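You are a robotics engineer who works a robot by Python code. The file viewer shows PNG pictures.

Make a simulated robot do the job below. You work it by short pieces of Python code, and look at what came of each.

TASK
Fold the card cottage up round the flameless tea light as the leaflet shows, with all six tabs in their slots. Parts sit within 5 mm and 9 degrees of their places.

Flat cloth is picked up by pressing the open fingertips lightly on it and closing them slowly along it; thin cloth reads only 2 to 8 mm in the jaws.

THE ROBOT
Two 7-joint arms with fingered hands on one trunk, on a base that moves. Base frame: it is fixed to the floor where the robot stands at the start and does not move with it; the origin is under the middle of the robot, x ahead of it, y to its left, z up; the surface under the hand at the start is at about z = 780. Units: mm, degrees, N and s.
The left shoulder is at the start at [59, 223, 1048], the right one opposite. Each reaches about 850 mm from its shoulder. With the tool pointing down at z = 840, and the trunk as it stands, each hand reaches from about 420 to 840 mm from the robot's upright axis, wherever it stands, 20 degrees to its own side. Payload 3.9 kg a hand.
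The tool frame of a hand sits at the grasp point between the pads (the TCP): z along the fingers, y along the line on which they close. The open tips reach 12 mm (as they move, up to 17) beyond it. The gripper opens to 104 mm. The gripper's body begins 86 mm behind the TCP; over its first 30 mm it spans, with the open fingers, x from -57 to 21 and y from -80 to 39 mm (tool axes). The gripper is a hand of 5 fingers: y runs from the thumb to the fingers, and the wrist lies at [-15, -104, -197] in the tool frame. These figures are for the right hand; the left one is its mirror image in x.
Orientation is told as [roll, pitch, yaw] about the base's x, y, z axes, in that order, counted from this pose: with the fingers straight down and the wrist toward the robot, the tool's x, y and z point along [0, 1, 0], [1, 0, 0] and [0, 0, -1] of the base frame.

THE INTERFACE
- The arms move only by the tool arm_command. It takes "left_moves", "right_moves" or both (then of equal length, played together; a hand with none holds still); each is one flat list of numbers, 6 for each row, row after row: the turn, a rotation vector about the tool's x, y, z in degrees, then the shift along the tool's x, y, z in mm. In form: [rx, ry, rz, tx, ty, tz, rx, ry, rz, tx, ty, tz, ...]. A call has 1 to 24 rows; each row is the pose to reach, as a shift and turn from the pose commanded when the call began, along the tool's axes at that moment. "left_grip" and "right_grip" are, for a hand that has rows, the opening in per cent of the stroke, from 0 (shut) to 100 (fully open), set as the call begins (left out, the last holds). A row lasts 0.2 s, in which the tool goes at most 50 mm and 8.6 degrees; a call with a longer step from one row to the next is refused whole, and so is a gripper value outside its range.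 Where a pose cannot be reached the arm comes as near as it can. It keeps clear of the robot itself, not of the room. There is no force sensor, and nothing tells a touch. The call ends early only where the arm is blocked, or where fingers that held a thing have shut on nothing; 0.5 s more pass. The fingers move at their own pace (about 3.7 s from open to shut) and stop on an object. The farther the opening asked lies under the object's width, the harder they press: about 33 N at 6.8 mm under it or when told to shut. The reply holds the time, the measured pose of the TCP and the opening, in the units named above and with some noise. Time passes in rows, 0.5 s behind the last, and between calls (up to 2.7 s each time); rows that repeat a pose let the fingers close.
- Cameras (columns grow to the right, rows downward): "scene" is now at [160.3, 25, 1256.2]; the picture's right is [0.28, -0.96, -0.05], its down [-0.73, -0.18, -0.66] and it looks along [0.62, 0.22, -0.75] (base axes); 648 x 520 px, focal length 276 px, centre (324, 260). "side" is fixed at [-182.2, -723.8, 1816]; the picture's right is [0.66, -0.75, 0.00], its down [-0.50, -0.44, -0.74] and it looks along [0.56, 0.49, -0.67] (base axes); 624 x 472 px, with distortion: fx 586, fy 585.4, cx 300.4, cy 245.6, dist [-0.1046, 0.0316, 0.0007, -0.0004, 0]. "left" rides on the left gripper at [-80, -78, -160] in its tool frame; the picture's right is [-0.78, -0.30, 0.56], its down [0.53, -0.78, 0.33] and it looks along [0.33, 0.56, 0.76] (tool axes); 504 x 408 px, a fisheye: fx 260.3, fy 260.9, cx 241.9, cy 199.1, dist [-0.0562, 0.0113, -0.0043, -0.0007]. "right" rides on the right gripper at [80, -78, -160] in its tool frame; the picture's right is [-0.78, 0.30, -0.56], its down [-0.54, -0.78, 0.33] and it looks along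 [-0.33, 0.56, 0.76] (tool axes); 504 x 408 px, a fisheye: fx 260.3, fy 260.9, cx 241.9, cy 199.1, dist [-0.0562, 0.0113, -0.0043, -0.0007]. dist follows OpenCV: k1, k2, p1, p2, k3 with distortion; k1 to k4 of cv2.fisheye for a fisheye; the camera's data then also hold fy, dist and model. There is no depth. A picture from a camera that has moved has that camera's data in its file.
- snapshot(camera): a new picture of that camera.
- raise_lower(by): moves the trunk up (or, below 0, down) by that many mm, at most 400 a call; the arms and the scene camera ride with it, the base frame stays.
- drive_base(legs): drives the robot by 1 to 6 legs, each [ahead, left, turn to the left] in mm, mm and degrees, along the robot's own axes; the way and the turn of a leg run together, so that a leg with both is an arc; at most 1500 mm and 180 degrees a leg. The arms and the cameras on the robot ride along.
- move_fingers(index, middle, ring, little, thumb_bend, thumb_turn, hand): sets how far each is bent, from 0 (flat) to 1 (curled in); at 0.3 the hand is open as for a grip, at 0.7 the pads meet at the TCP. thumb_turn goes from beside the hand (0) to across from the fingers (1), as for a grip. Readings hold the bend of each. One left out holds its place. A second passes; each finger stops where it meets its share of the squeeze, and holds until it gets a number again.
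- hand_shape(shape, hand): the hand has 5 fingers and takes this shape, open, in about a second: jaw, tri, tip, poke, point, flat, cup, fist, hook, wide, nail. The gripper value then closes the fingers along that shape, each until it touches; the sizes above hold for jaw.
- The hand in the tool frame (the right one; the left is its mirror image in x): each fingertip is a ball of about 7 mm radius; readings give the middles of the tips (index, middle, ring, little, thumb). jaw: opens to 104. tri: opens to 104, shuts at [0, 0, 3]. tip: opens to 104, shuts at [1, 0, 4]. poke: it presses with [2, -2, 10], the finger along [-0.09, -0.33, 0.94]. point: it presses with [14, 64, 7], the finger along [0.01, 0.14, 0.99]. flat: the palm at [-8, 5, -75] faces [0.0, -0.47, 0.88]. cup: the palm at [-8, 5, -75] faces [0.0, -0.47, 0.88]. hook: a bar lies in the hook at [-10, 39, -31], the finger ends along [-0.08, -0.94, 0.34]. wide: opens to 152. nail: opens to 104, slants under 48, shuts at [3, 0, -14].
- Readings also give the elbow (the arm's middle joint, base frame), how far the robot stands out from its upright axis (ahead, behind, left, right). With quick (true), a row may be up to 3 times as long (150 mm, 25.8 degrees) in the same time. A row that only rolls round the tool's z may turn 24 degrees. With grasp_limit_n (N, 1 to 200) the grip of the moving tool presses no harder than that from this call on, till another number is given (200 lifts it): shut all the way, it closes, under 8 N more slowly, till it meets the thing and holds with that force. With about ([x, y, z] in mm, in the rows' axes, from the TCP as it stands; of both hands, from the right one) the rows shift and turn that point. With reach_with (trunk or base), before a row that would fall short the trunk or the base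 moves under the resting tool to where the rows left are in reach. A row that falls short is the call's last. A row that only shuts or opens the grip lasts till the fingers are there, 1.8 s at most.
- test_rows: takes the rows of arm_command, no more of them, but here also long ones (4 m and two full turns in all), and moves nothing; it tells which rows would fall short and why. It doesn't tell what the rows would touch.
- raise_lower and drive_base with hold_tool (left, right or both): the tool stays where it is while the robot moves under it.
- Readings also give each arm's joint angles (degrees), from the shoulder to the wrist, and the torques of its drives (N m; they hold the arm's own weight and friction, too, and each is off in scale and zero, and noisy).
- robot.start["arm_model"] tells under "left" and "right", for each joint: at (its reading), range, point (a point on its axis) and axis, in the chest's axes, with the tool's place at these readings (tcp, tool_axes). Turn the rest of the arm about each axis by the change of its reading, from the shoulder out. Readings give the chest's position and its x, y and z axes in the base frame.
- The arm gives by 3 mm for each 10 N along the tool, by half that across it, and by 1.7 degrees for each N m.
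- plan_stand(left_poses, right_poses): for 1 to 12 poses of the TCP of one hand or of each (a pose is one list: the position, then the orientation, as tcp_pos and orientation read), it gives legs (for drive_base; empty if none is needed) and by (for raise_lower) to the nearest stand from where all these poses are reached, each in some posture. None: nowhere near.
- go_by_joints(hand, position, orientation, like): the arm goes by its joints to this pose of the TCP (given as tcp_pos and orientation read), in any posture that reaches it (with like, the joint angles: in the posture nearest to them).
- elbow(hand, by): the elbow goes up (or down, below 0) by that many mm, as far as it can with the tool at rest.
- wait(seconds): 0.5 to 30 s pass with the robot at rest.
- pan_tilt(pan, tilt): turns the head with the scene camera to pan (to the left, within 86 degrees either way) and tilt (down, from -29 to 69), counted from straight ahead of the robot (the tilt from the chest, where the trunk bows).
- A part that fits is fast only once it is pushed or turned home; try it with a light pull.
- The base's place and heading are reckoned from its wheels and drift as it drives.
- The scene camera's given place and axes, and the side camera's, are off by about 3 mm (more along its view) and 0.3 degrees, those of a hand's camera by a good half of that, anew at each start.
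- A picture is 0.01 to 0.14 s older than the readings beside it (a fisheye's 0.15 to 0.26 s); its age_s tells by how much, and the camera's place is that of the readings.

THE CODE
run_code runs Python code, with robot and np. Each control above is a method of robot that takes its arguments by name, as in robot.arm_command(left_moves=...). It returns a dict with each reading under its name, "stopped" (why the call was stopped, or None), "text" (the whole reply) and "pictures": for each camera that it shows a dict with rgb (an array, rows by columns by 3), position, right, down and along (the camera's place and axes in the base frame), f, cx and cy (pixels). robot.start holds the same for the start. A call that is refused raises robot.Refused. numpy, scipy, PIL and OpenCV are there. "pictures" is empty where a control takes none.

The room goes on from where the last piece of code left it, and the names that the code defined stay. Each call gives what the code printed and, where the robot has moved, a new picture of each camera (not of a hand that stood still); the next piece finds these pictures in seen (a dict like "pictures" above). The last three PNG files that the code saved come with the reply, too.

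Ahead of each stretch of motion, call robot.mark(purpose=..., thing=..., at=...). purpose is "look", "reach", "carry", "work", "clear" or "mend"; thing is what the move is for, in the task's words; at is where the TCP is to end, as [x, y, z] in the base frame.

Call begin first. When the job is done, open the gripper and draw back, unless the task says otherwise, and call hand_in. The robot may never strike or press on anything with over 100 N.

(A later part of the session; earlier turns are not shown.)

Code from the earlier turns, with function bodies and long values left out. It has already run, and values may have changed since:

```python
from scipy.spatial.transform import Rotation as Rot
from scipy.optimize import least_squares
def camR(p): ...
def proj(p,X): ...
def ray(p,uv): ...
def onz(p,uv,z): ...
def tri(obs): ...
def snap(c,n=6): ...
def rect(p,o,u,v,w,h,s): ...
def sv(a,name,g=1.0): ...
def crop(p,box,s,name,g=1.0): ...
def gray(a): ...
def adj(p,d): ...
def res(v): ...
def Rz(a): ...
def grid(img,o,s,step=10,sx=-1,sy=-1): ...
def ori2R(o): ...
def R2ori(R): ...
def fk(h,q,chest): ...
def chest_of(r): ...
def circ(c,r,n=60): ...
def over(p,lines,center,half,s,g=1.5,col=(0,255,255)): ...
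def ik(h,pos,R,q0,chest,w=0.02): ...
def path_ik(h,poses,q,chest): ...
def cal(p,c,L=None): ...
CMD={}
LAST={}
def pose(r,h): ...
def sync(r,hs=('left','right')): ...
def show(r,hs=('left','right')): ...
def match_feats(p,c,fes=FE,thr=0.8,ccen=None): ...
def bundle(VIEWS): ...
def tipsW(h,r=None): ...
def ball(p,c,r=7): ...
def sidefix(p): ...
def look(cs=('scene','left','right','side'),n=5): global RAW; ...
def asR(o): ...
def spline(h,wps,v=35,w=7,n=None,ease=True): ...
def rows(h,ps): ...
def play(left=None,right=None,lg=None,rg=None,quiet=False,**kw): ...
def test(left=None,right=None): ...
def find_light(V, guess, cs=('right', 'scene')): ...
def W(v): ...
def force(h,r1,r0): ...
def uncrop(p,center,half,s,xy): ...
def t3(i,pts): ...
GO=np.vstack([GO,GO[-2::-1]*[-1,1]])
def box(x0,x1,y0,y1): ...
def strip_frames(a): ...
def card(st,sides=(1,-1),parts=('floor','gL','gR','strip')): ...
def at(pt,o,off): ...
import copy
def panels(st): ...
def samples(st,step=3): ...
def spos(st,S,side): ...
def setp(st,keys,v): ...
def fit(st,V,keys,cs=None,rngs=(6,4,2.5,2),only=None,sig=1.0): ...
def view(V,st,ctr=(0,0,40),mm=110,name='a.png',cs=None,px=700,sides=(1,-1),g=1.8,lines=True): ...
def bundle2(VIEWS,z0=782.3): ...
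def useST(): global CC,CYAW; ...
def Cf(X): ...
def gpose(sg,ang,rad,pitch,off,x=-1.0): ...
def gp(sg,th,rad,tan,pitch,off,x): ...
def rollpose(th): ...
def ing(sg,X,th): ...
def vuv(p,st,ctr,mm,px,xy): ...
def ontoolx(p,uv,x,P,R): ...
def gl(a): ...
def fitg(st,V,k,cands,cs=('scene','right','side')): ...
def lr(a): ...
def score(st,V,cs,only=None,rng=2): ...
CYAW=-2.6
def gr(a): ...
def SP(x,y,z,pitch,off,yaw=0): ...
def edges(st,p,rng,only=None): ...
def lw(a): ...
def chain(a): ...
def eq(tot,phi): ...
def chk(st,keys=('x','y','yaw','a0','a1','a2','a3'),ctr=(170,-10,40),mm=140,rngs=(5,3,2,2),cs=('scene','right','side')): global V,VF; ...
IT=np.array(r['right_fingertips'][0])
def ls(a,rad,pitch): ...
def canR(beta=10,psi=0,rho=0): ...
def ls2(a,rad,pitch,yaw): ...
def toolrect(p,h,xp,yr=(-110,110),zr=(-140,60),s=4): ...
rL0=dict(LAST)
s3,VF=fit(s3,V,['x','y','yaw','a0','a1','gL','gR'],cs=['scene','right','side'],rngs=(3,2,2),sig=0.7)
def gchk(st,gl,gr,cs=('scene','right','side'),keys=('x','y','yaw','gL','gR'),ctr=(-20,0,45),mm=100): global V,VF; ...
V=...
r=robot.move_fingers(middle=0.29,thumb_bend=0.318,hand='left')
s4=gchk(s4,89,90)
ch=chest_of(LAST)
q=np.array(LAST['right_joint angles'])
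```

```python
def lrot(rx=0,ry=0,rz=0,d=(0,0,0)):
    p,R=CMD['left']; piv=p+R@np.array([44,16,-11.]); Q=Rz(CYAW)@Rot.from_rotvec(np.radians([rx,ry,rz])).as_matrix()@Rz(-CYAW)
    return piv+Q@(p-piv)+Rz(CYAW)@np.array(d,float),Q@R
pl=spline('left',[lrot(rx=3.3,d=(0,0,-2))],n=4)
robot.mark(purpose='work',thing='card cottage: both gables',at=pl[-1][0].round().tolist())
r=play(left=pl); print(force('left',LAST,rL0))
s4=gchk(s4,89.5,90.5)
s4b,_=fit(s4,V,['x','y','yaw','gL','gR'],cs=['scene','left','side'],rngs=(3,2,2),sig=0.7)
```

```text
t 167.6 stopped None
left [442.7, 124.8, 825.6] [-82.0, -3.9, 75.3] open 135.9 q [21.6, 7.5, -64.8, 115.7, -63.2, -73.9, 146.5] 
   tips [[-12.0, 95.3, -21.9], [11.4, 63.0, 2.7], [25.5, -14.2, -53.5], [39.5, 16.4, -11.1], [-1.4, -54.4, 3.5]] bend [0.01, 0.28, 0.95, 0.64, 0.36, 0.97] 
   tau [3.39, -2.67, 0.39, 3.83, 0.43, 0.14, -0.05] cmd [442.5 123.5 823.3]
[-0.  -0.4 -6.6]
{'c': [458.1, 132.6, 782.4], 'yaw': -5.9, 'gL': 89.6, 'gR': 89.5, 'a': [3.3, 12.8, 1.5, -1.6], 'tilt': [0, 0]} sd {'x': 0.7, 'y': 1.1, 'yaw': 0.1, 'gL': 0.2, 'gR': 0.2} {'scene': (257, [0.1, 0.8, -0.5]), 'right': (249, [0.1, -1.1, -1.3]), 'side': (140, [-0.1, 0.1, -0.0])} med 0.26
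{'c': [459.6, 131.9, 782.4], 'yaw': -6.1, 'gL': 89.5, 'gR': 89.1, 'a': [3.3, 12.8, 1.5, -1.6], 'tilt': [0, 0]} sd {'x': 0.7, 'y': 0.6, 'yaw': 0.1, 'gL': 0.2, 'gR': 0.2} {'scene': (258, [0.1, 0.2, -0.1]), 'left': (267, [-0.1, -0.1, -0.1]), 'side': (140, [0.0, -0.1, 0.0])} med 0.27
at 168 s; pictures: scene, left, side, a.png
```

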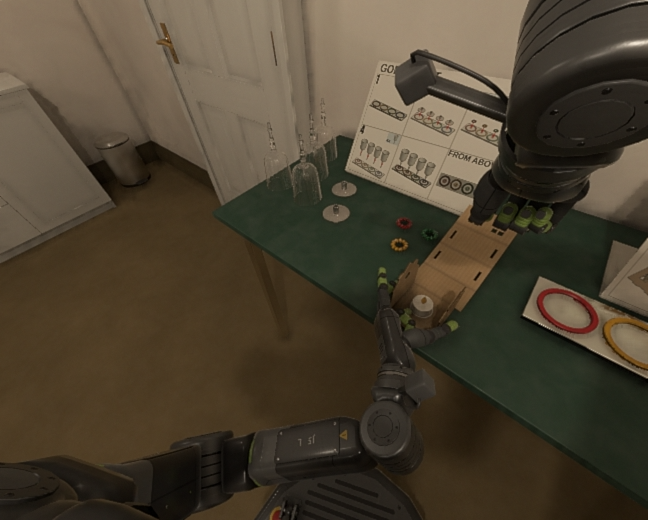

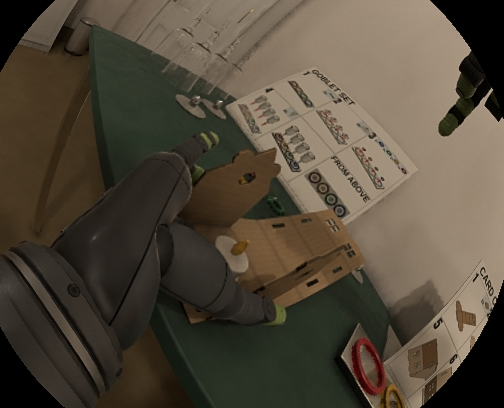

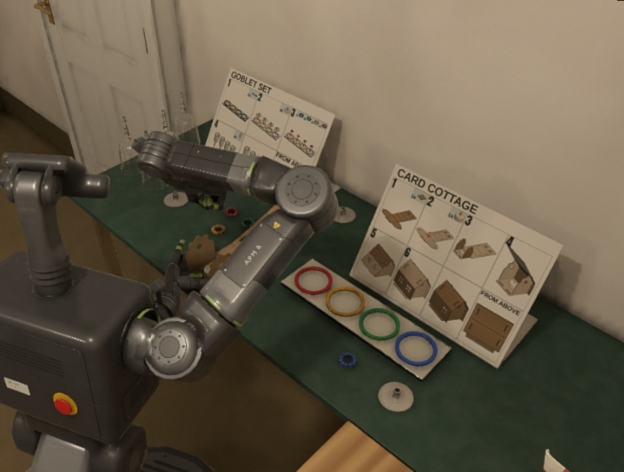

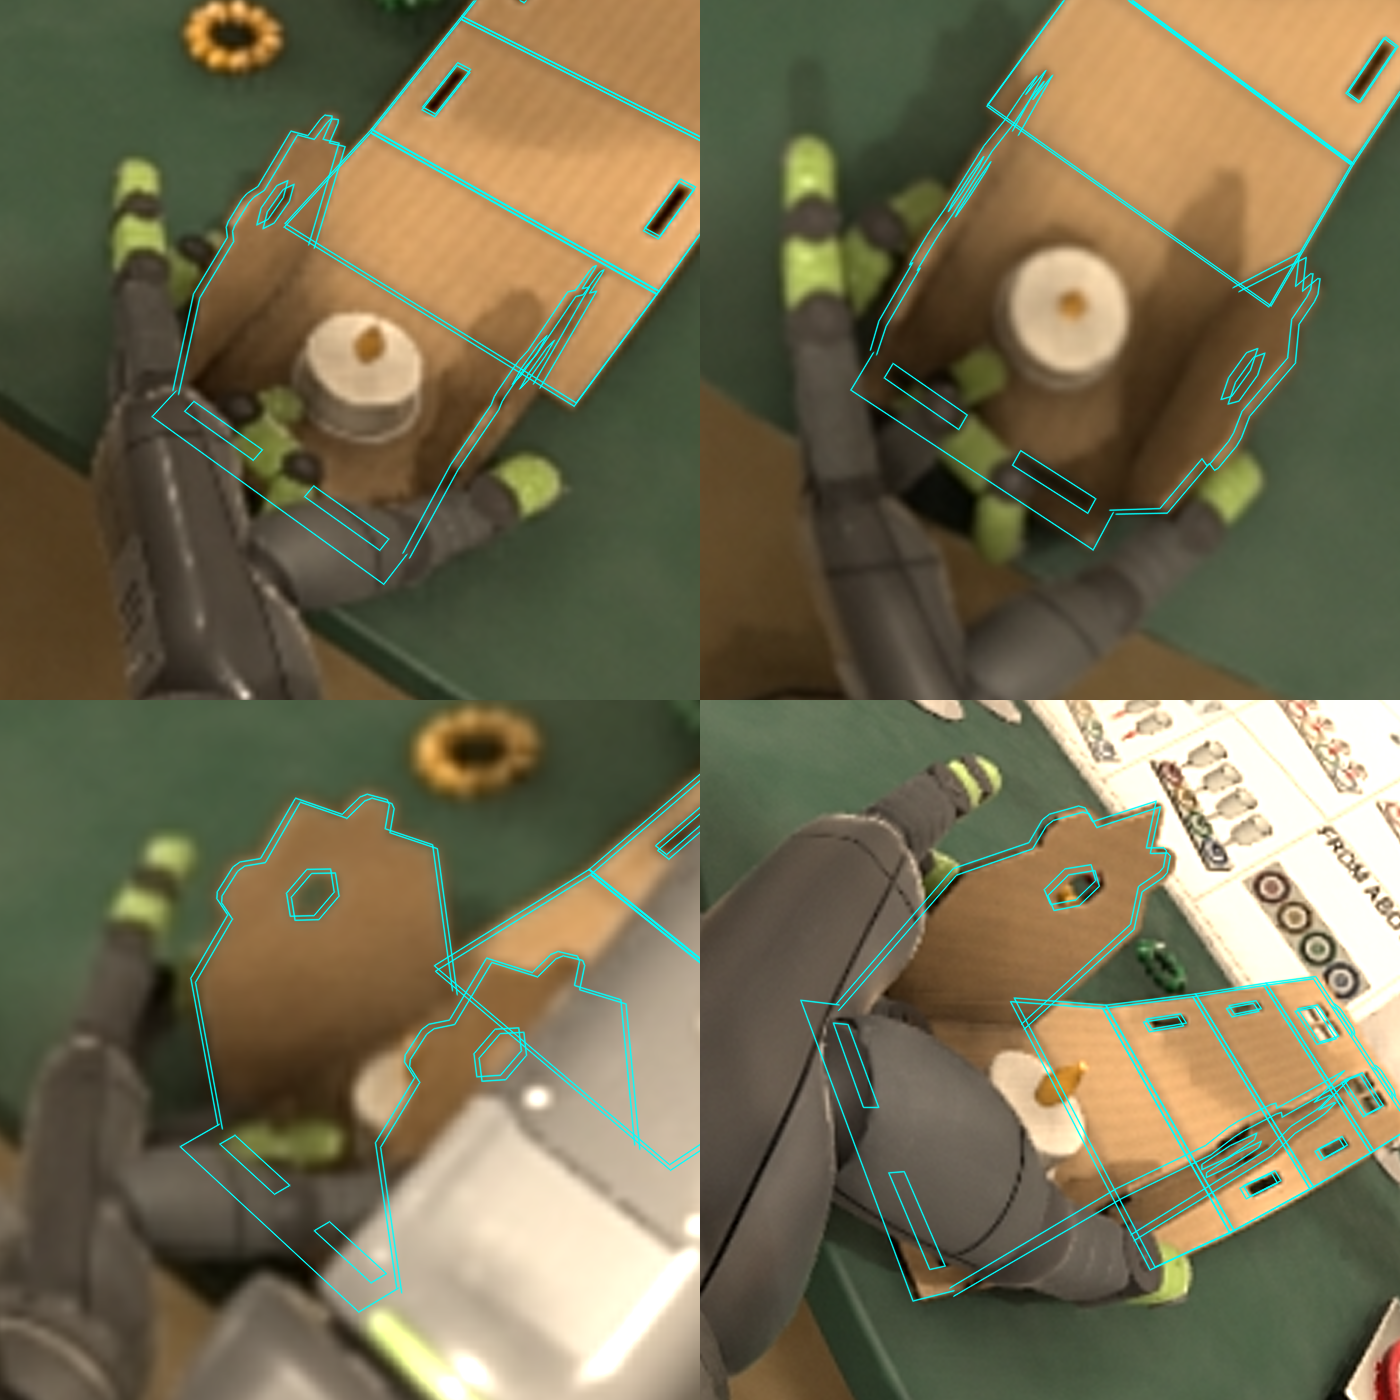

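```python
s4['c'][:2]=[459.0,132.3]; ST=s4; useST(); VREF=V
robot.mark(purpose='reach',thing='card cottage: back wall and roof',at=W([200,-150,-30]).round().tolist())
r=robot.hand_shape(shape='flat',hand='right'); show(r,['right'])
FT=np.array([13,97,-24.])
def FP(x,y,z,p,yaw,roll=0): return at(W([x,y,z]),[roll,-p,yaw],FT)
PP=[FP(150,-110,150,8,35),FP(210,-82,22,20,68),FP(215,-28,12,20,72),FP(185,-20,45,36,80),FP(150,-15,75,42,88),FP(105,-12,98,40,92),FP(60,-10,102,33,94),FP(24,-8,91.5,25,94)]
ch=chest_of(LAST); q=np.array(LAST['right_joint angles'])
path_ik('right',[(str(i),)+p for i,p in enumerate(PP)],q,ch)
for p,R in PP: print(p.round(),'wrist',(p+R@[-15,-104,-197]).round(),'cam',(p+R@[80,-78,-160]).round())
test(right=spline('right',PP))
```

```text
t 168.6 stopped None
right [425.0, 91.2, 1010.7] [0.0, 5.1, -3.2] open 0.1 q [132.5, 27.3, -92.2, 115.2, 92.0, -101.5, 110.0] 
   tips [[11.8, 95.7, -24.6], [-10.4, 103.3, -15.7], [-31.8, 94.0, -19.1], [-52.5, 69.3, -29.8], [40.7, 55.8, -46.8]] bend [0.0, 0.02, 0.05, 0.13, 0.33, 0.22] 
   tau [12.99, 0.55, 3.49, -2.4, -0.79, -0.32, 0.04] cmd [ 424.7   91.5 1011.4]
right 0 [ 118.   75. -104.  132.   61.  -59.   53.] err 0.0/0.0 elbow [ 349. -436. 1075.]
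right 1 [ 77.  67. -86.  89. 129. -25. -58.] err 0.0/0.0 elbow [ 377. -404.  992.]
right 2 [ 78.  57. -86.  81. 129. -28. -60.] err 0.0/0.0 elbow [ 407. -360.  976.]
right 3 [ 60.  54. -65.  76. 149. -37. -89.] err 0.0/0.0 elbow [ 391. -354.  922.]
right 4 [ 59.  52. -61.  75. 153. -46. -94.] err 0.0/0.0 elbow [ 391. -347.  914.]
right 5 [ 61.  56. -64.  86. 150. -43. -88.] err 0.0/0.0 elbow [ 388. -366.  933.]
right 6 [ 68.  62. -71.  98. 141. -38. -75.] err 0.0/0.0 elbow [ 385. -385.  962.]
right 7 [ 76.  65. -79. 108. 126. -34. -58.] err 0.0/0.0 elbow [ 385. -395.  988.]
[528. -56. 895.] wrist [ 430. -143. 1076.] cam [ 401.  -48. 1043.]
[640. -53. 749.] wrist [ 592. -211.  898.] cam [ 518. -141.  872.]
[657.  -1. 739.] wrist [ 620. -162.  888.] cam [541. -98. 862.]
[643.  28. 751.] wrist [ 623. -172.  849.] cam [ 537. -113.  835.]
[618.  45. 775.] wrist [ 625. -164.  851.] cam [ 532. -117.  841.]
[577.  51. 800.] wrist [ 599. -155.  884.] cam [ 503. -114.  872.]
[535.  49. 811.] wrist [ 564. -144.  920.] cam [ 466. -109.  903.]
[500.  45. 811.] wrist [ 528. -131.  946.] cam [430. -98. 923.]
every row is in reach
right fingertips at the last pose, as now bent (base frame): [[484.0, 121.0, 874.0], [505.0, 134.0, 872.0], [527.0, 126.0, 873.0], [551.0, 102.0, 873.0], [458.0, 74.0, 879.0]]
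at 169 s; pictures: scene, right, side
```

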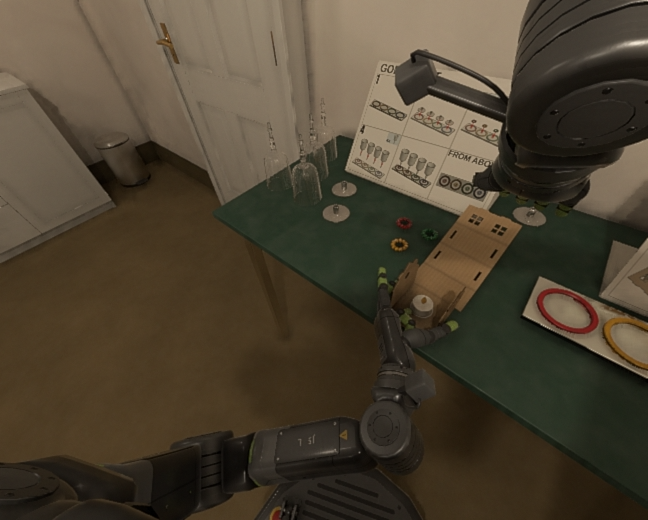

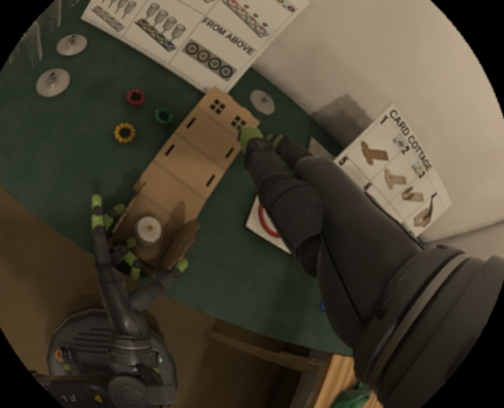

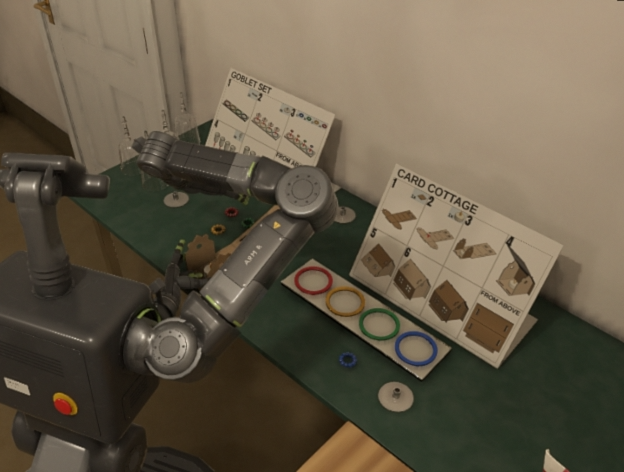

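```python
r=robot.move_fingers(index=0,middle=0,ring=0,little=0,thumb_bend=1.0,thumb_turn=0.1,hand='right'); show(r,['right'])
FT=np.array([12,96,-24.5])
pl=spline('right',[FP(160,-100,150,8,35),FP(208,-84,48,19,67)],v=32,w=6.5); print(len(pl))
r=play(right=pl); show(r,['left']); print(r['right_elbow'])
print([Cf(t).round(1).tolist() for t in tipsW('right')])
V=look(); view(V,s4,(170,-110,40),190,lines=False)
```

```text
t 170.1 stopped None
right [425.0, 91.2, 1010.8] [0.0, 5.1, -3.2] open 45.8 q [132.5, 27.3, -92.2, 115.2, 92.0, -101.5, 110.1] 
   tips [[11.1, 96.0, -24.9], [-10.7, 106.1, -18.9], [-32.1, 97.8, -24.7], [-53.7, 75.1, -36.0], [42.3, 48.6, -48.2]] bend [0.0, 0.0, 0.0, 0.01, 0.89, 0.01] 
   tau [11.97, 0.56, 3.82, -2.5, -0.72, -0.3, 0.06] cmd [ 424.7   91.5 1011.4]
14
t 173.4 stopped None
right [636.7, -54.1, 776.1] [0.0, -19.3, 66.8] open 52.9 q [88.6, 69.2, -97.0, 93.4, 126.7, -23.8, -50.3] 
   tips [[11.5, 96.9, -24.2], [-10.7, 106.1, -18.9], [-32.1, 97.8, -24.7], [-53.7, 75.1, -36.0], [46.8, 42.3, -48.8]] bend [0.01, 0.0, 0.0, 0.01, 0.99, 0.03] 
   tau [10.8, 3.01, 5.7, 1.28, 0.27, 0.74, 0.1] cmd [635.9 -53.6 776. ]
t 173.4 stopped None
left [442.7, 124.4, 825.5] [-82.0, -3.9, 75.5] open 136.0 q [21.6, 7.6, -64.7, 115.7, -63.1, -73.9, 146.7] 
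   tips [[-12.0, 95.3, -21.9], [13.5, 64.0, 2.4], [25.5, -14.2, -53.5], [39.5, 16.4, -11.1], [-1.4, -54.4, 3.5]] bend [0.01, 0.27, 0.95, 0.64, 0.36, 0.97] 
   tau [3.3, -2.33, 0.56, 3.78, 0.28, 0.4, 0.05] cmd [442.5 123.5 823.3]
[376.8, -407.8, 1019.4]
[[209.8, -84.0, 48.6], [234.1, -80.6, 46.6], [251.6, -96.3, 49.3], [264.8, -126.7, 52.5], [158.4, -130.5, 53.7]]
at 173 s; pictures: scene, right, side, a.png
```

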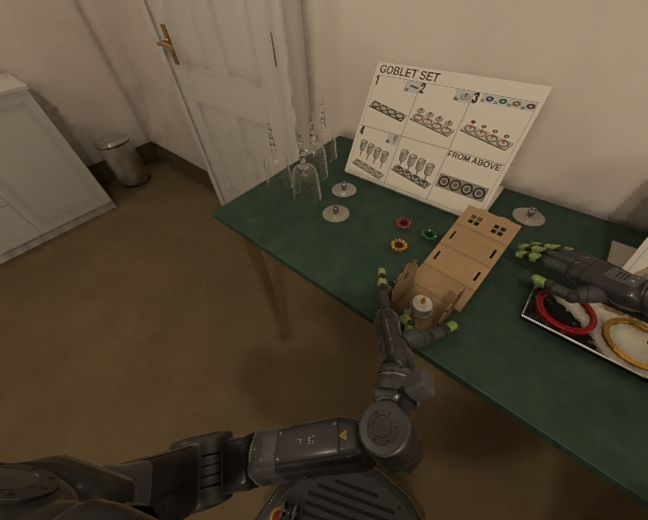

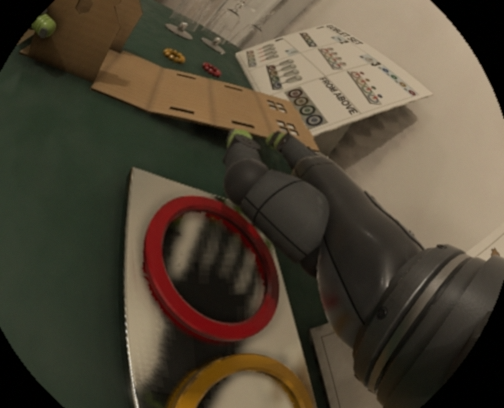

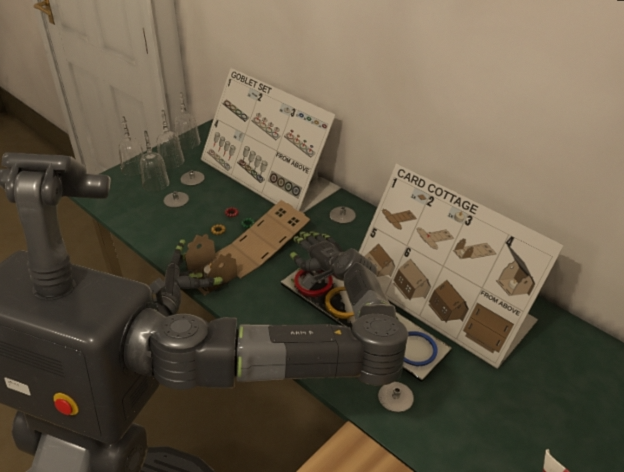

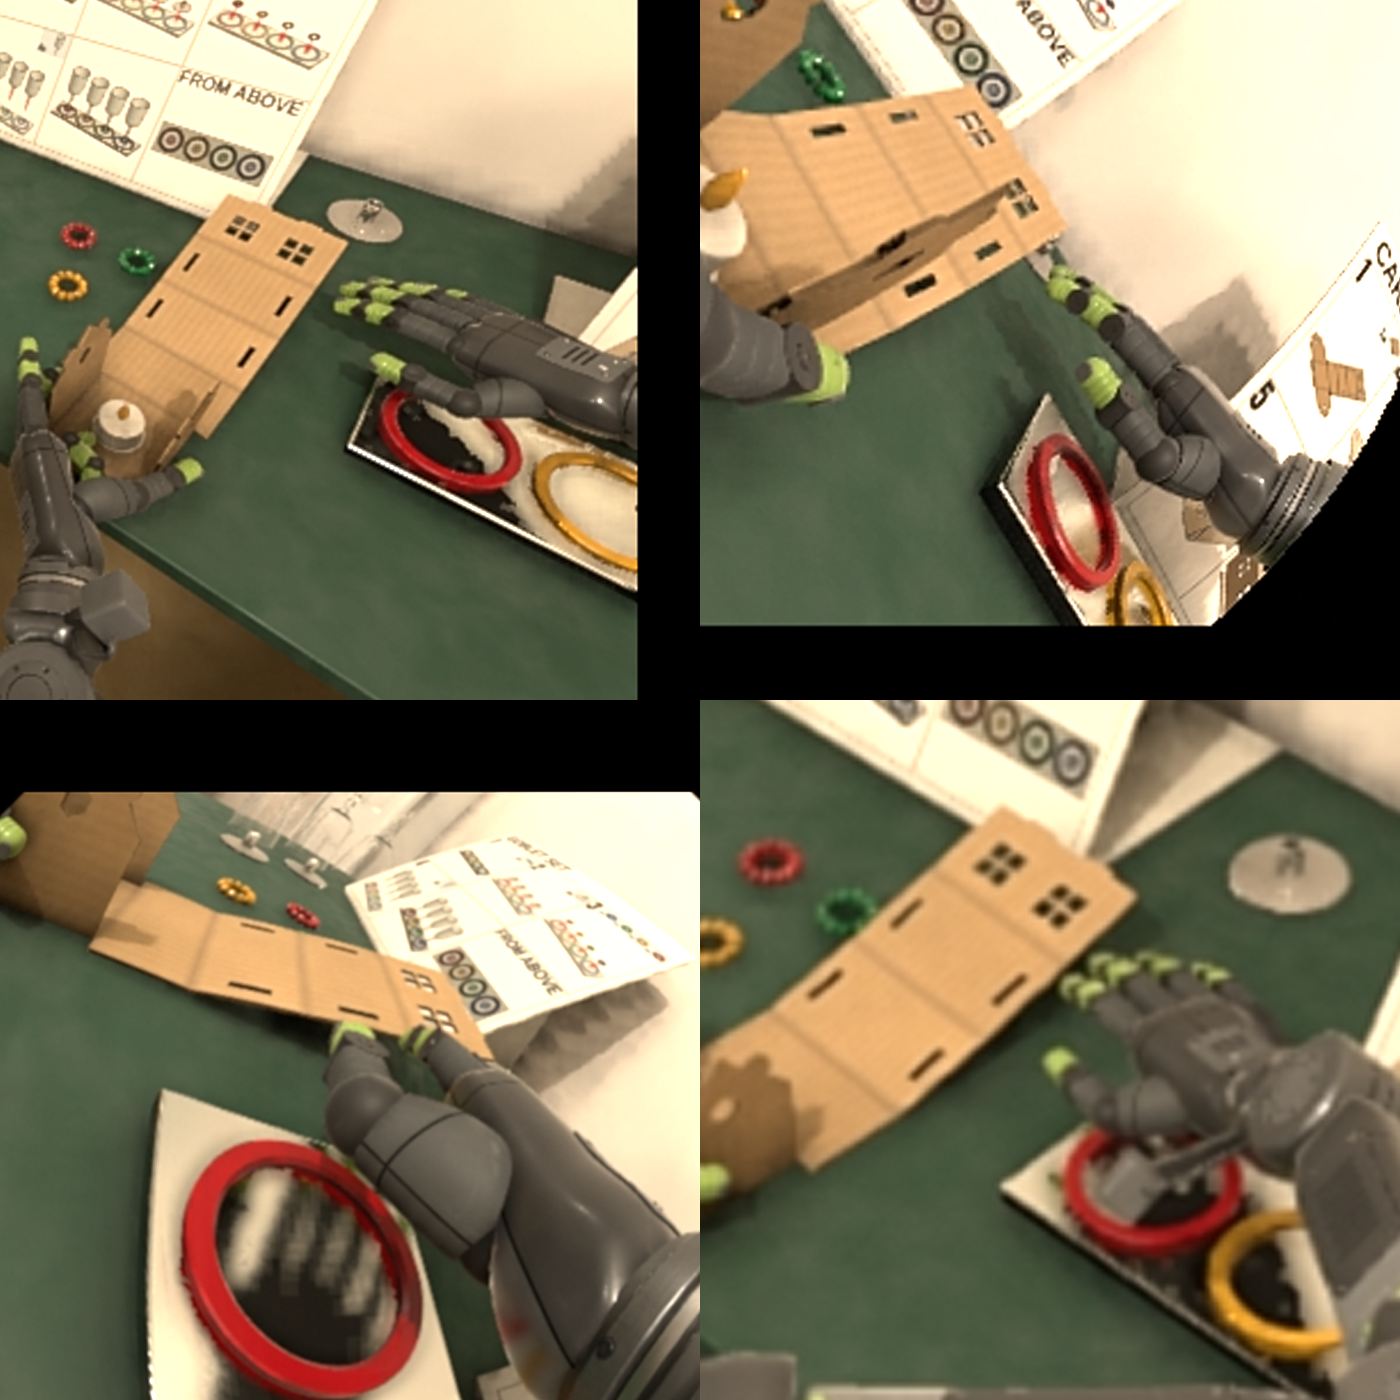

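```python
def unview(c,u,v,ctr,mm,st,px=700):
    p=V[c]; X=st['c']+Rz(st['yaw'])@np.array(ctr,float); hh=int(np.abs(proj(p,ball(p,X,mm))-proj(p,X)).max()); c0=proj(p,X).ravel().astype(int)
    return c0-hh+(np.array([u,v])+.5)/(px/2/hh)-.5
def tri2(obs):
    A=np.zeros((3,3));b=np.zeros(3)
    for c,uv in obs:
        p=V[c]; so=least_squares(lambda d:np.r_[proj(p,p['position']+300*d).ravel()-uv,100*(np.linalg.norm(d)-1)],np.array(p['along'],float)); d=so.x/np.linalg.norm(so.x)
        M=np.eye(3)-np.outer(d,d);A+=M;b+=M@p['position']
    return np.linalg.solve(A,b)
P_,R_=pose(LAST,'right')
for nm,o in {'mcp':[('scene',460,400),('left',450,452),('side',405,430),('right',350,402)],'base':[('scene',525,398),('left',492,462),('right',460,462)],'tip':[('scene',380,363),('left',398,372),('side',354,358)],'traycorner':[('scene',347,445),('left',297,490),('right',162,390),('side',302,485)],'ringtop':[('scene',383,405),('left',345,438),('right',260,447)]}.items():
    X=tri2([(c,unview(c,u,v,(170,-110,40),190,s4)) for c,u,v in o]); print(nm,X.round(1),Cf(X).round(1),((X-P_)@R_).round(1))
```

```text
mcp [581.1 -61.8 846.1] [ 141.4 -180.5   63.7] [ 48.1  -4.3 -75.6]
base [595.8 -87.3 861.3] [ 158.7 -204.3   78.9] [ 24.5 -15.8 -95.8]
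tip [598.3 -11.4 841.9] [ 153.4 -128.5   59.5] [ 52.1  44.6 -54.1]
traycorner [546.2 -21.6 793.5] [ 102.6 -144.1   11.1] [ 95.9   0.3 -18.3]
ringtop [591.3 -31.2 800.2] [ 148.4 -149.    17.8] [ 50.8  10.9 -21.7]
at 173 s; pictures: none, as the robot has not moved
```

```python
pl=spline('right',[FP(232,-76,21,11.5,66),FP(242,-33,14.5,10,66)],v=9,w=2.5); print(len(pl))
for p,R in pl: print(Cf(p+R@FT).round(),Cf(p+R@[-10.7,106.1,-18.9]).round(),Cf(p+R@[47,42,-49]).round(),Cf(p+R@[48,-4,-72]).round())
robot.mark(purpose='reach',thing='card cottage: back wall and roof',at=pl[-1][0].round().tolist())
r=play(right=pl)
print([Cf(t).round(1).tolist() for t in tipsW('right')])
V=look(); view(V,s4,(190,-70,30),150,lines=False)
```

```text
9
[213. -82.  43.] [238. -78.  40.] [ 162. -128.   50.] [ 146. -176.   58.]
[219. -80.  35.] [244. -76.  32.] [ 168. -125.   44.] [ 152. -173.   54.]
[226. -77.  26.] [251. -74.  23.] [ 175. -122.   38.] [ 159. -169.   50.]
[233. -76.  20.] [258. -72.  17.] [ 182. -120.   34.] [ 165. -167.   47.]
[238. -70.  18.] [263. -66.  14.] [ 187. -113.   32.] [ 170. -160.   46.]
[241. -59.  16.] [266. -55.  12.] [ 190. -103.   30.] [ 173. -149.   45.]
[242. -48.  15.] [267. -44.  11.] [191. -92.  30.] [ 175. -138.   44.]
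[242. -39.  15.] [267. -36.  11.] [191. -83.  29.] [ 175. -130.   44.]
[242. -33.  14.] [267. -30.  11.] [191. -77.  29.] [ 175. -123.   44.]
t 175.7 stopped None
right [670.6, -14.1, 754.7] [0.1, -9.9, 65.9] open 52.9 q [96.2, 55.6, -105.8, 82.0, 117.0, -28.0, -35.3] 
   tips [[11.5, 96.9, -24.2], [-10.7, 106.1, -18.9], [-32.1, 97.8, -24.7], [-53.7, 75.1, -36.0], [46.8, 42.3, -48.8]] bend [0.01, 0.0, 0.0, 0.01, 0.99, 0.03] 
   tau [13.88, 0.77, 5.78, 0.1, 0.44, 0.74, 0.1] cmd [670.5 -12.8 756.1]
[[243.2, -33.5, 12.8], [267.4, -30.9, 9.1], [284.8, -46.3, 13.4], [297.8, -76.1, 20.6], [191.6, -77.6, 27.7]]
at 176 s; pictures: scene, right, side, a.png
```

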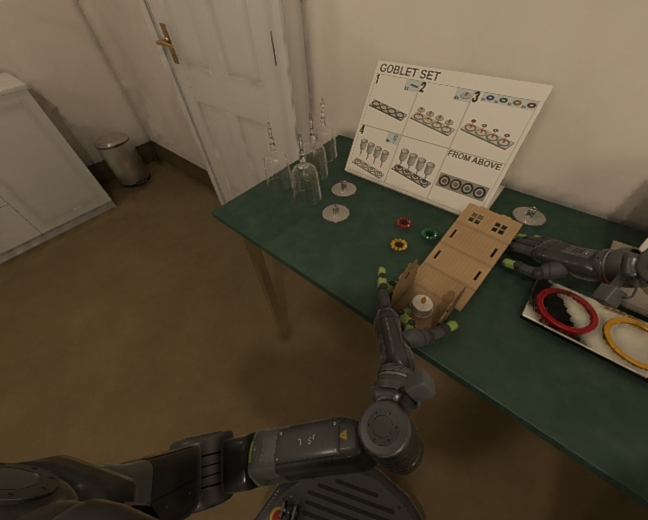

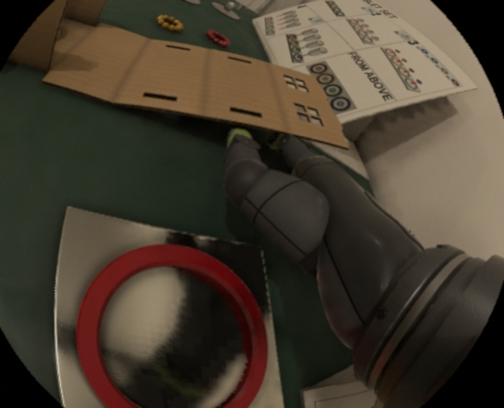

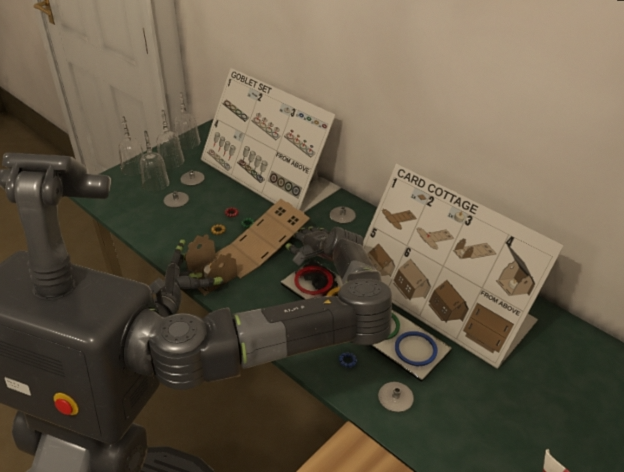

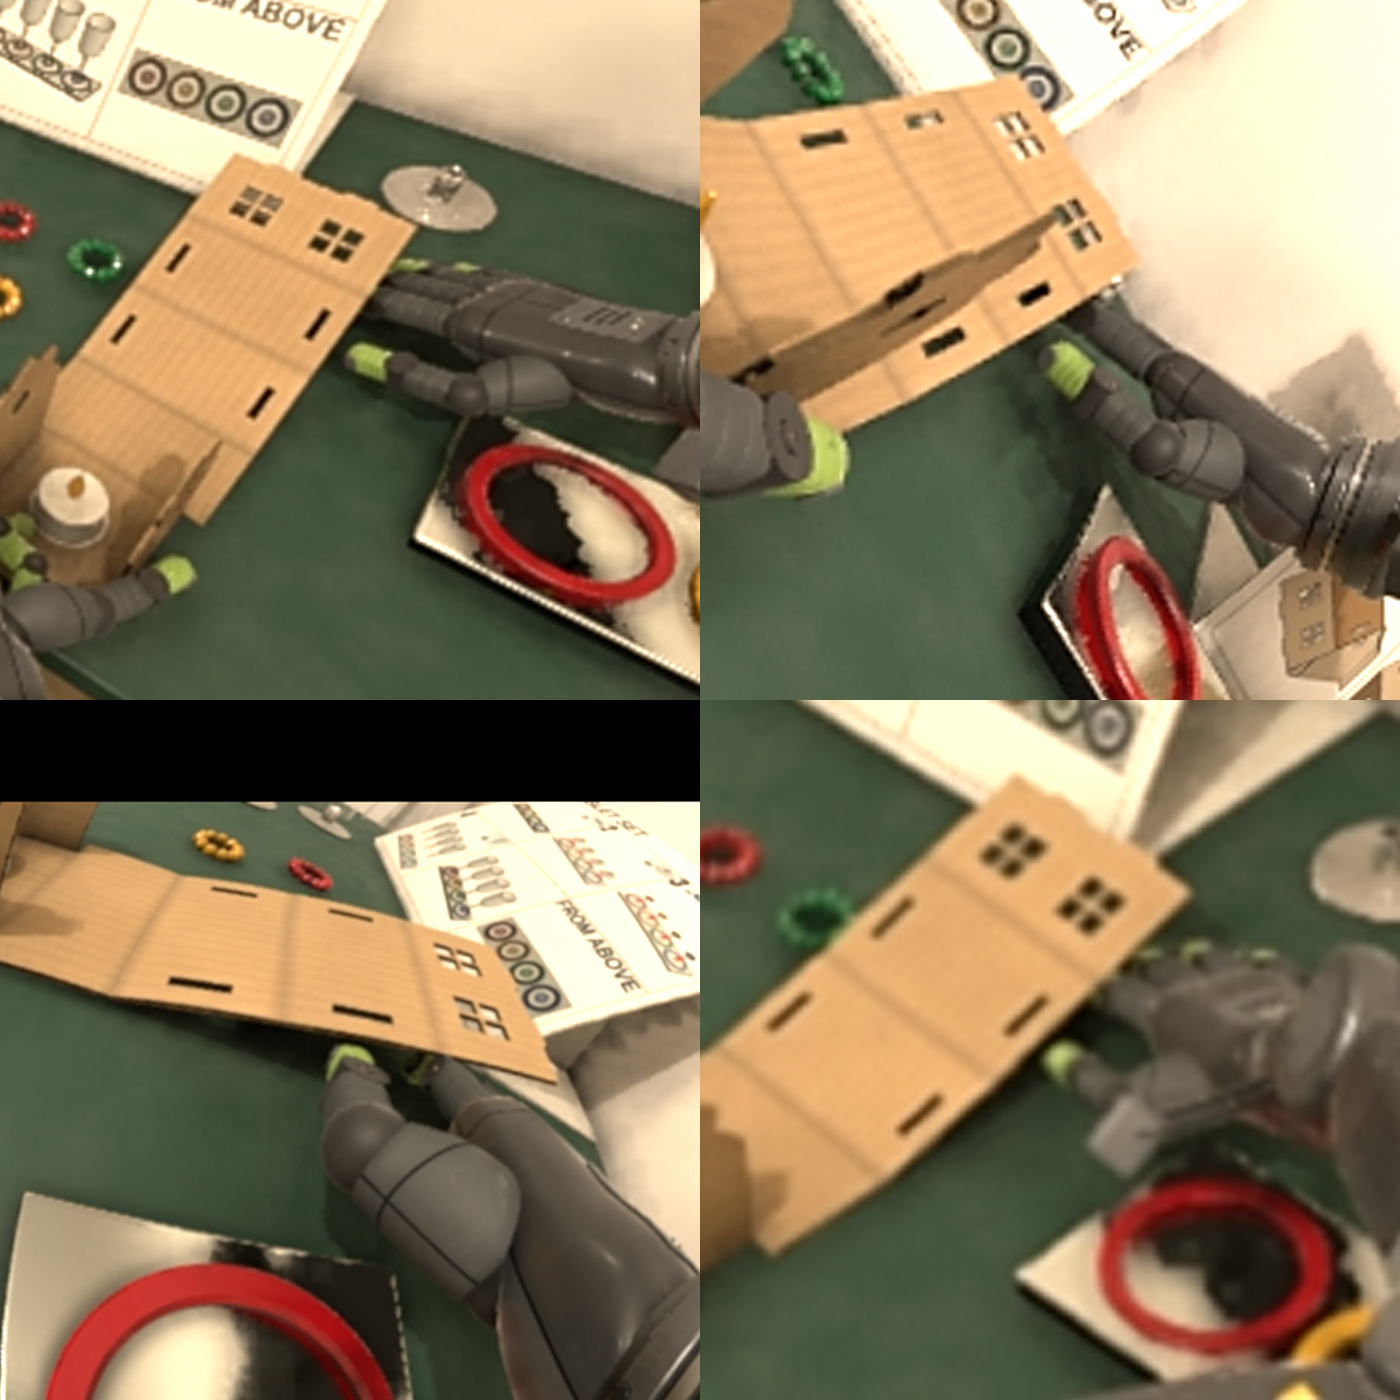

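```python
PP=[FP(212,-28,42,21,70),FP(172,-22,68,30,79),FP(135,-15,90,36,89),FP(108,-12,100,38,93)]
for p,R in PP: print(p.round(),'wrist',(p+R@[-15,-104,-197]).round(),'cam',(p+R@[80,-78,-160]).round(),'thumb',Cf(p+R@[47,42,-49]).round())
pl=spline('right',PP,v=11,w=3); print(len(pl))
robot.mark(purpose='work',thing='card cottage: back wall',at=pl[-1][0].round().tolist())
r=play(right=pl); show(r,['left']); print(force('left',LAST,rL0))
def achk(st,a,keys=('x','y','yaw','gL','gR','a0','a1','a2','a3'),cs=('scene','left','side','right'),ctr=(40,0,90),mm=160,rngs=(7,5,3,2,2),sides=(1,),lines=True):
    global V,VF
    V=look(); s=copy.deepcopy(st)
    if a is not None: s['a']=list(a)
    s,VF=fit(s,V,list(keys),cs=list(cs),rngs=rngs,sig=0.7)
    for c in V: VF.setdefault(c,V[c])
    view(VF,s,ctr,mm,sides=sides,name='a.png',lines=lines); return s
s5=achk(s4,[46,29,0,0]); print(chain(s5['a']).round(1),Cf(tipsW('right')[0]).round(1))
```

```text
[651.   3. 767.] wrist [ 607. -160.  914.] cam [531. -92. 889.] thumb [164. -77.  46.]
[626.  21. 781.] wrist [ 605. -167.  900.] cam [ 519. -109.  881.] thumb [132. -78.  62.]
[603.  40. 796.] wrist [ 614. -160.  894.] cam [ 520. -116.  880.] thumb [105. -76.  78.]
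[580.  49. 804.] wrist [ 606. -153.  895.] cam [ 509. -115.  882.] thumb [ 82. -74.  86.]
16
t 179.6 stopped None
right [579.1, 49.3, 803.2] [0.2, -38.0, 92.8] open 53.2 q [61.0, 55.8, -60.4, 85.7, 143.6, -45.4, -82.3] 
   tips [[9.7, 94.4, -23.0], [-10.7, 106.1, -18.9], [-32.1, 97.8, -24.7], [-53.7, 75.1, -36.0], [46.8, 42.3, -48.8]] bend [0.03, 0.0, 0.0, 0.01, 0.99, 0.03] 
   tau [12.53, 5.43, 4.77, 3.4, 0.71, -0.2, 0.08] cmd [580.3  49.4 804. ]
t 179.6 stopped None
left [442.8, 124.6, 825.6] [-82.1, -3.7, 75.4] open 136.3 q [21.6, 7.5, -64.7, 115.9, -63.1, -74.0, 146.5] 
   tips [[-12.0, 95.3, -21.9], [10.9, 63.7, 2.2], [25.5, -14.2, -53.5], [38.5, 17.5, -11.0], [-1.4, -54.4, 3.5]] bend [0.01, 0.27, 0.95, 0.65, 0.36, 0.97] 
   tau [3.47, -2.81, 0.79, 3.97, 0.29, 0.25, -0.06] cmd [442.5 123.5 823.3]
[ 0.6 -0.3 -6. ]
{'c': [453.3, 131.2, 782.4], 'yaw': -5.7, 'gL': 87.7, 'gR': 91.3, 'a': [42.0, 31.0, 6.2, 0.8], 'tilt': [0, 0]} sd {'x': 0.7, 'y': 0.6, 'yaw': 0.1, 'gL': 0.2, 'gR': 0.1, 'a0': 0.4, 'a1': 0.6, 'a2': 0.5, 'a3': 0.5} {'scene': (231, [-0.0, -0.2, -4.9]), 'left': (278, [-0.5, -0.4, 0.1]), 'side': (266, [0.2, 0.0, -0.5]), 'right': (185, [0.3, 1.1, -5.2])} med 0.41
[[ 45.   -1.2]
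 [ 89.6  39. ]
 [108.2  99.8]
 [120.2 162.3]
 [130.9 222.7]] [109.4 -12.1  97.1]
at 180 s; pictures: scene, right, side, a.png
```

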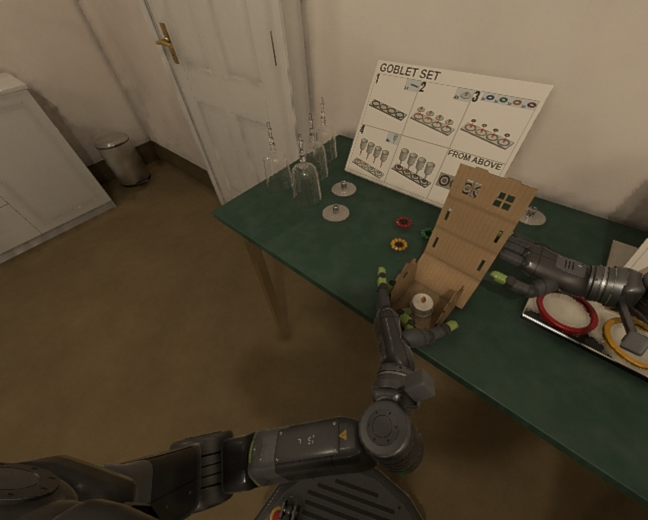

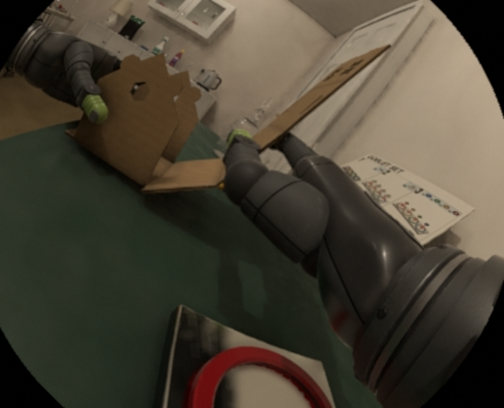

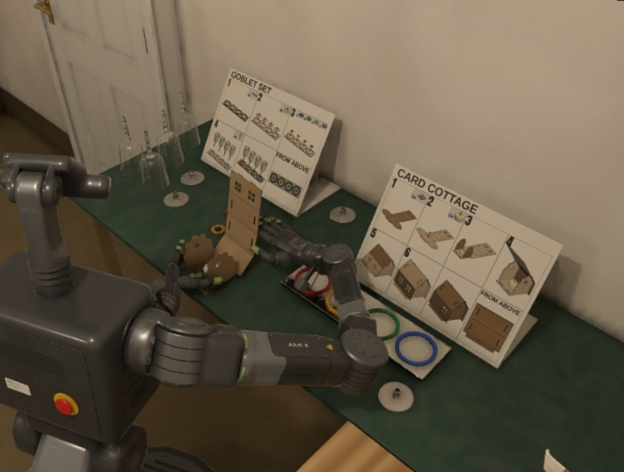

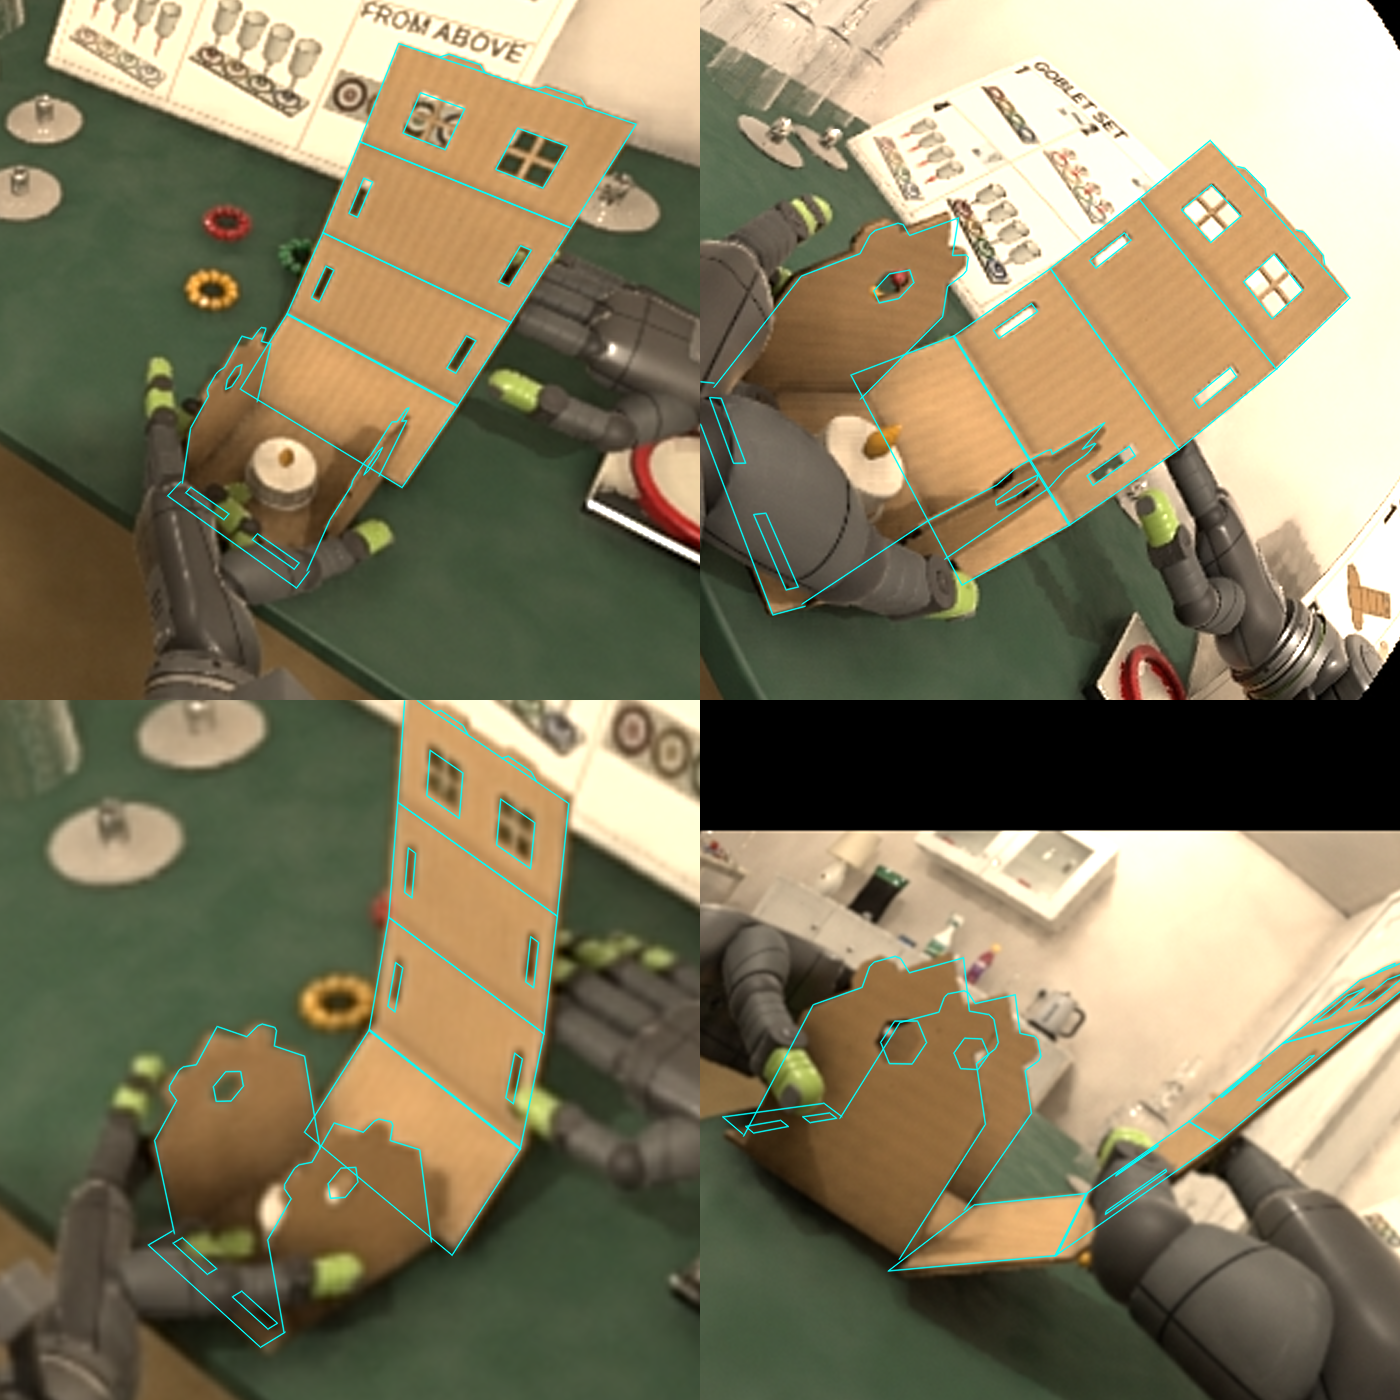

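```python
print(GO)
card0=card
def cardR(st):
    t=st.get('tilt',[0,0]); return Rz(st['yaw'])@Rot.from_euler('xy',t,degrees=True).as_matrix()
def card(st,sides=(1,-1),parts=('floor','gL','gR','strip')):
    M=cardR(st)@Rz(-st['yaw']); return [st['c']+(l-st['c'])@M.T for l in card0(st,sides,parts)]
KA=('x','y','z','t1','yaw','gL','gR','a0','a1','a2','a3')
s5=achk(s5,None,keys=KA); print(chain(s5['a']).round(1),((tipsW('right')[0]-s5['c'])@cardR(s5)).round(1))
```

```text
[[ 43.    0. ]
 [ 43.   59. ]
 [ 27.8  74.2]
 [ 30.3  82. ]
 [ 29.8  84.3]
 [ 23.5  90. ]
 [ 21.   90.4]
 [ 14.3  87.7]
 [  0.  102.2]
 [-14.3  87.7]
 [-21.   90.4]
 [-23.5  90. ]
 [-29.8  84.3]
 [-30.3  82. ]
 [-27.8  74.2]
 [-43.   59. ]
 [-43.    0. ]]
{'c': [459.3, 131.1, 787.5], 'yaw': -5.7, 'gL': 88.3, 'gR': 90.7, 'a': [36.4, 34.9, 3.1, 0.9], 'tilt': [0.0, -5.4]} sd {'x': 0.8, 'y': 0.5, 'z': 0.6, 't1': 0.2, 'yaw': 0.1, 'gL': 0.2, 'gR': 0.1, 'a0': 0.4, 'a1': 0.5, 'a2': 0.4, 'a3': 0.4} {'scene': (241, [-0.0, -0.0, 0.6]), 'left': (289, [-0.9, -0.3, -0.7]), 'side': (260, [0.0, 0.1, -0.1]), 'right': (228, [0.9, 0.2, 0.2])} med 0.25
[[ 45.   -1.2]
 [ 93.3  34.4]
 [113.6  94.7]
 [130.6 156. ]
 [146.2 215.4]] [117.1 -11.3  81.4]
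at 180 s; pictures: a.png
```

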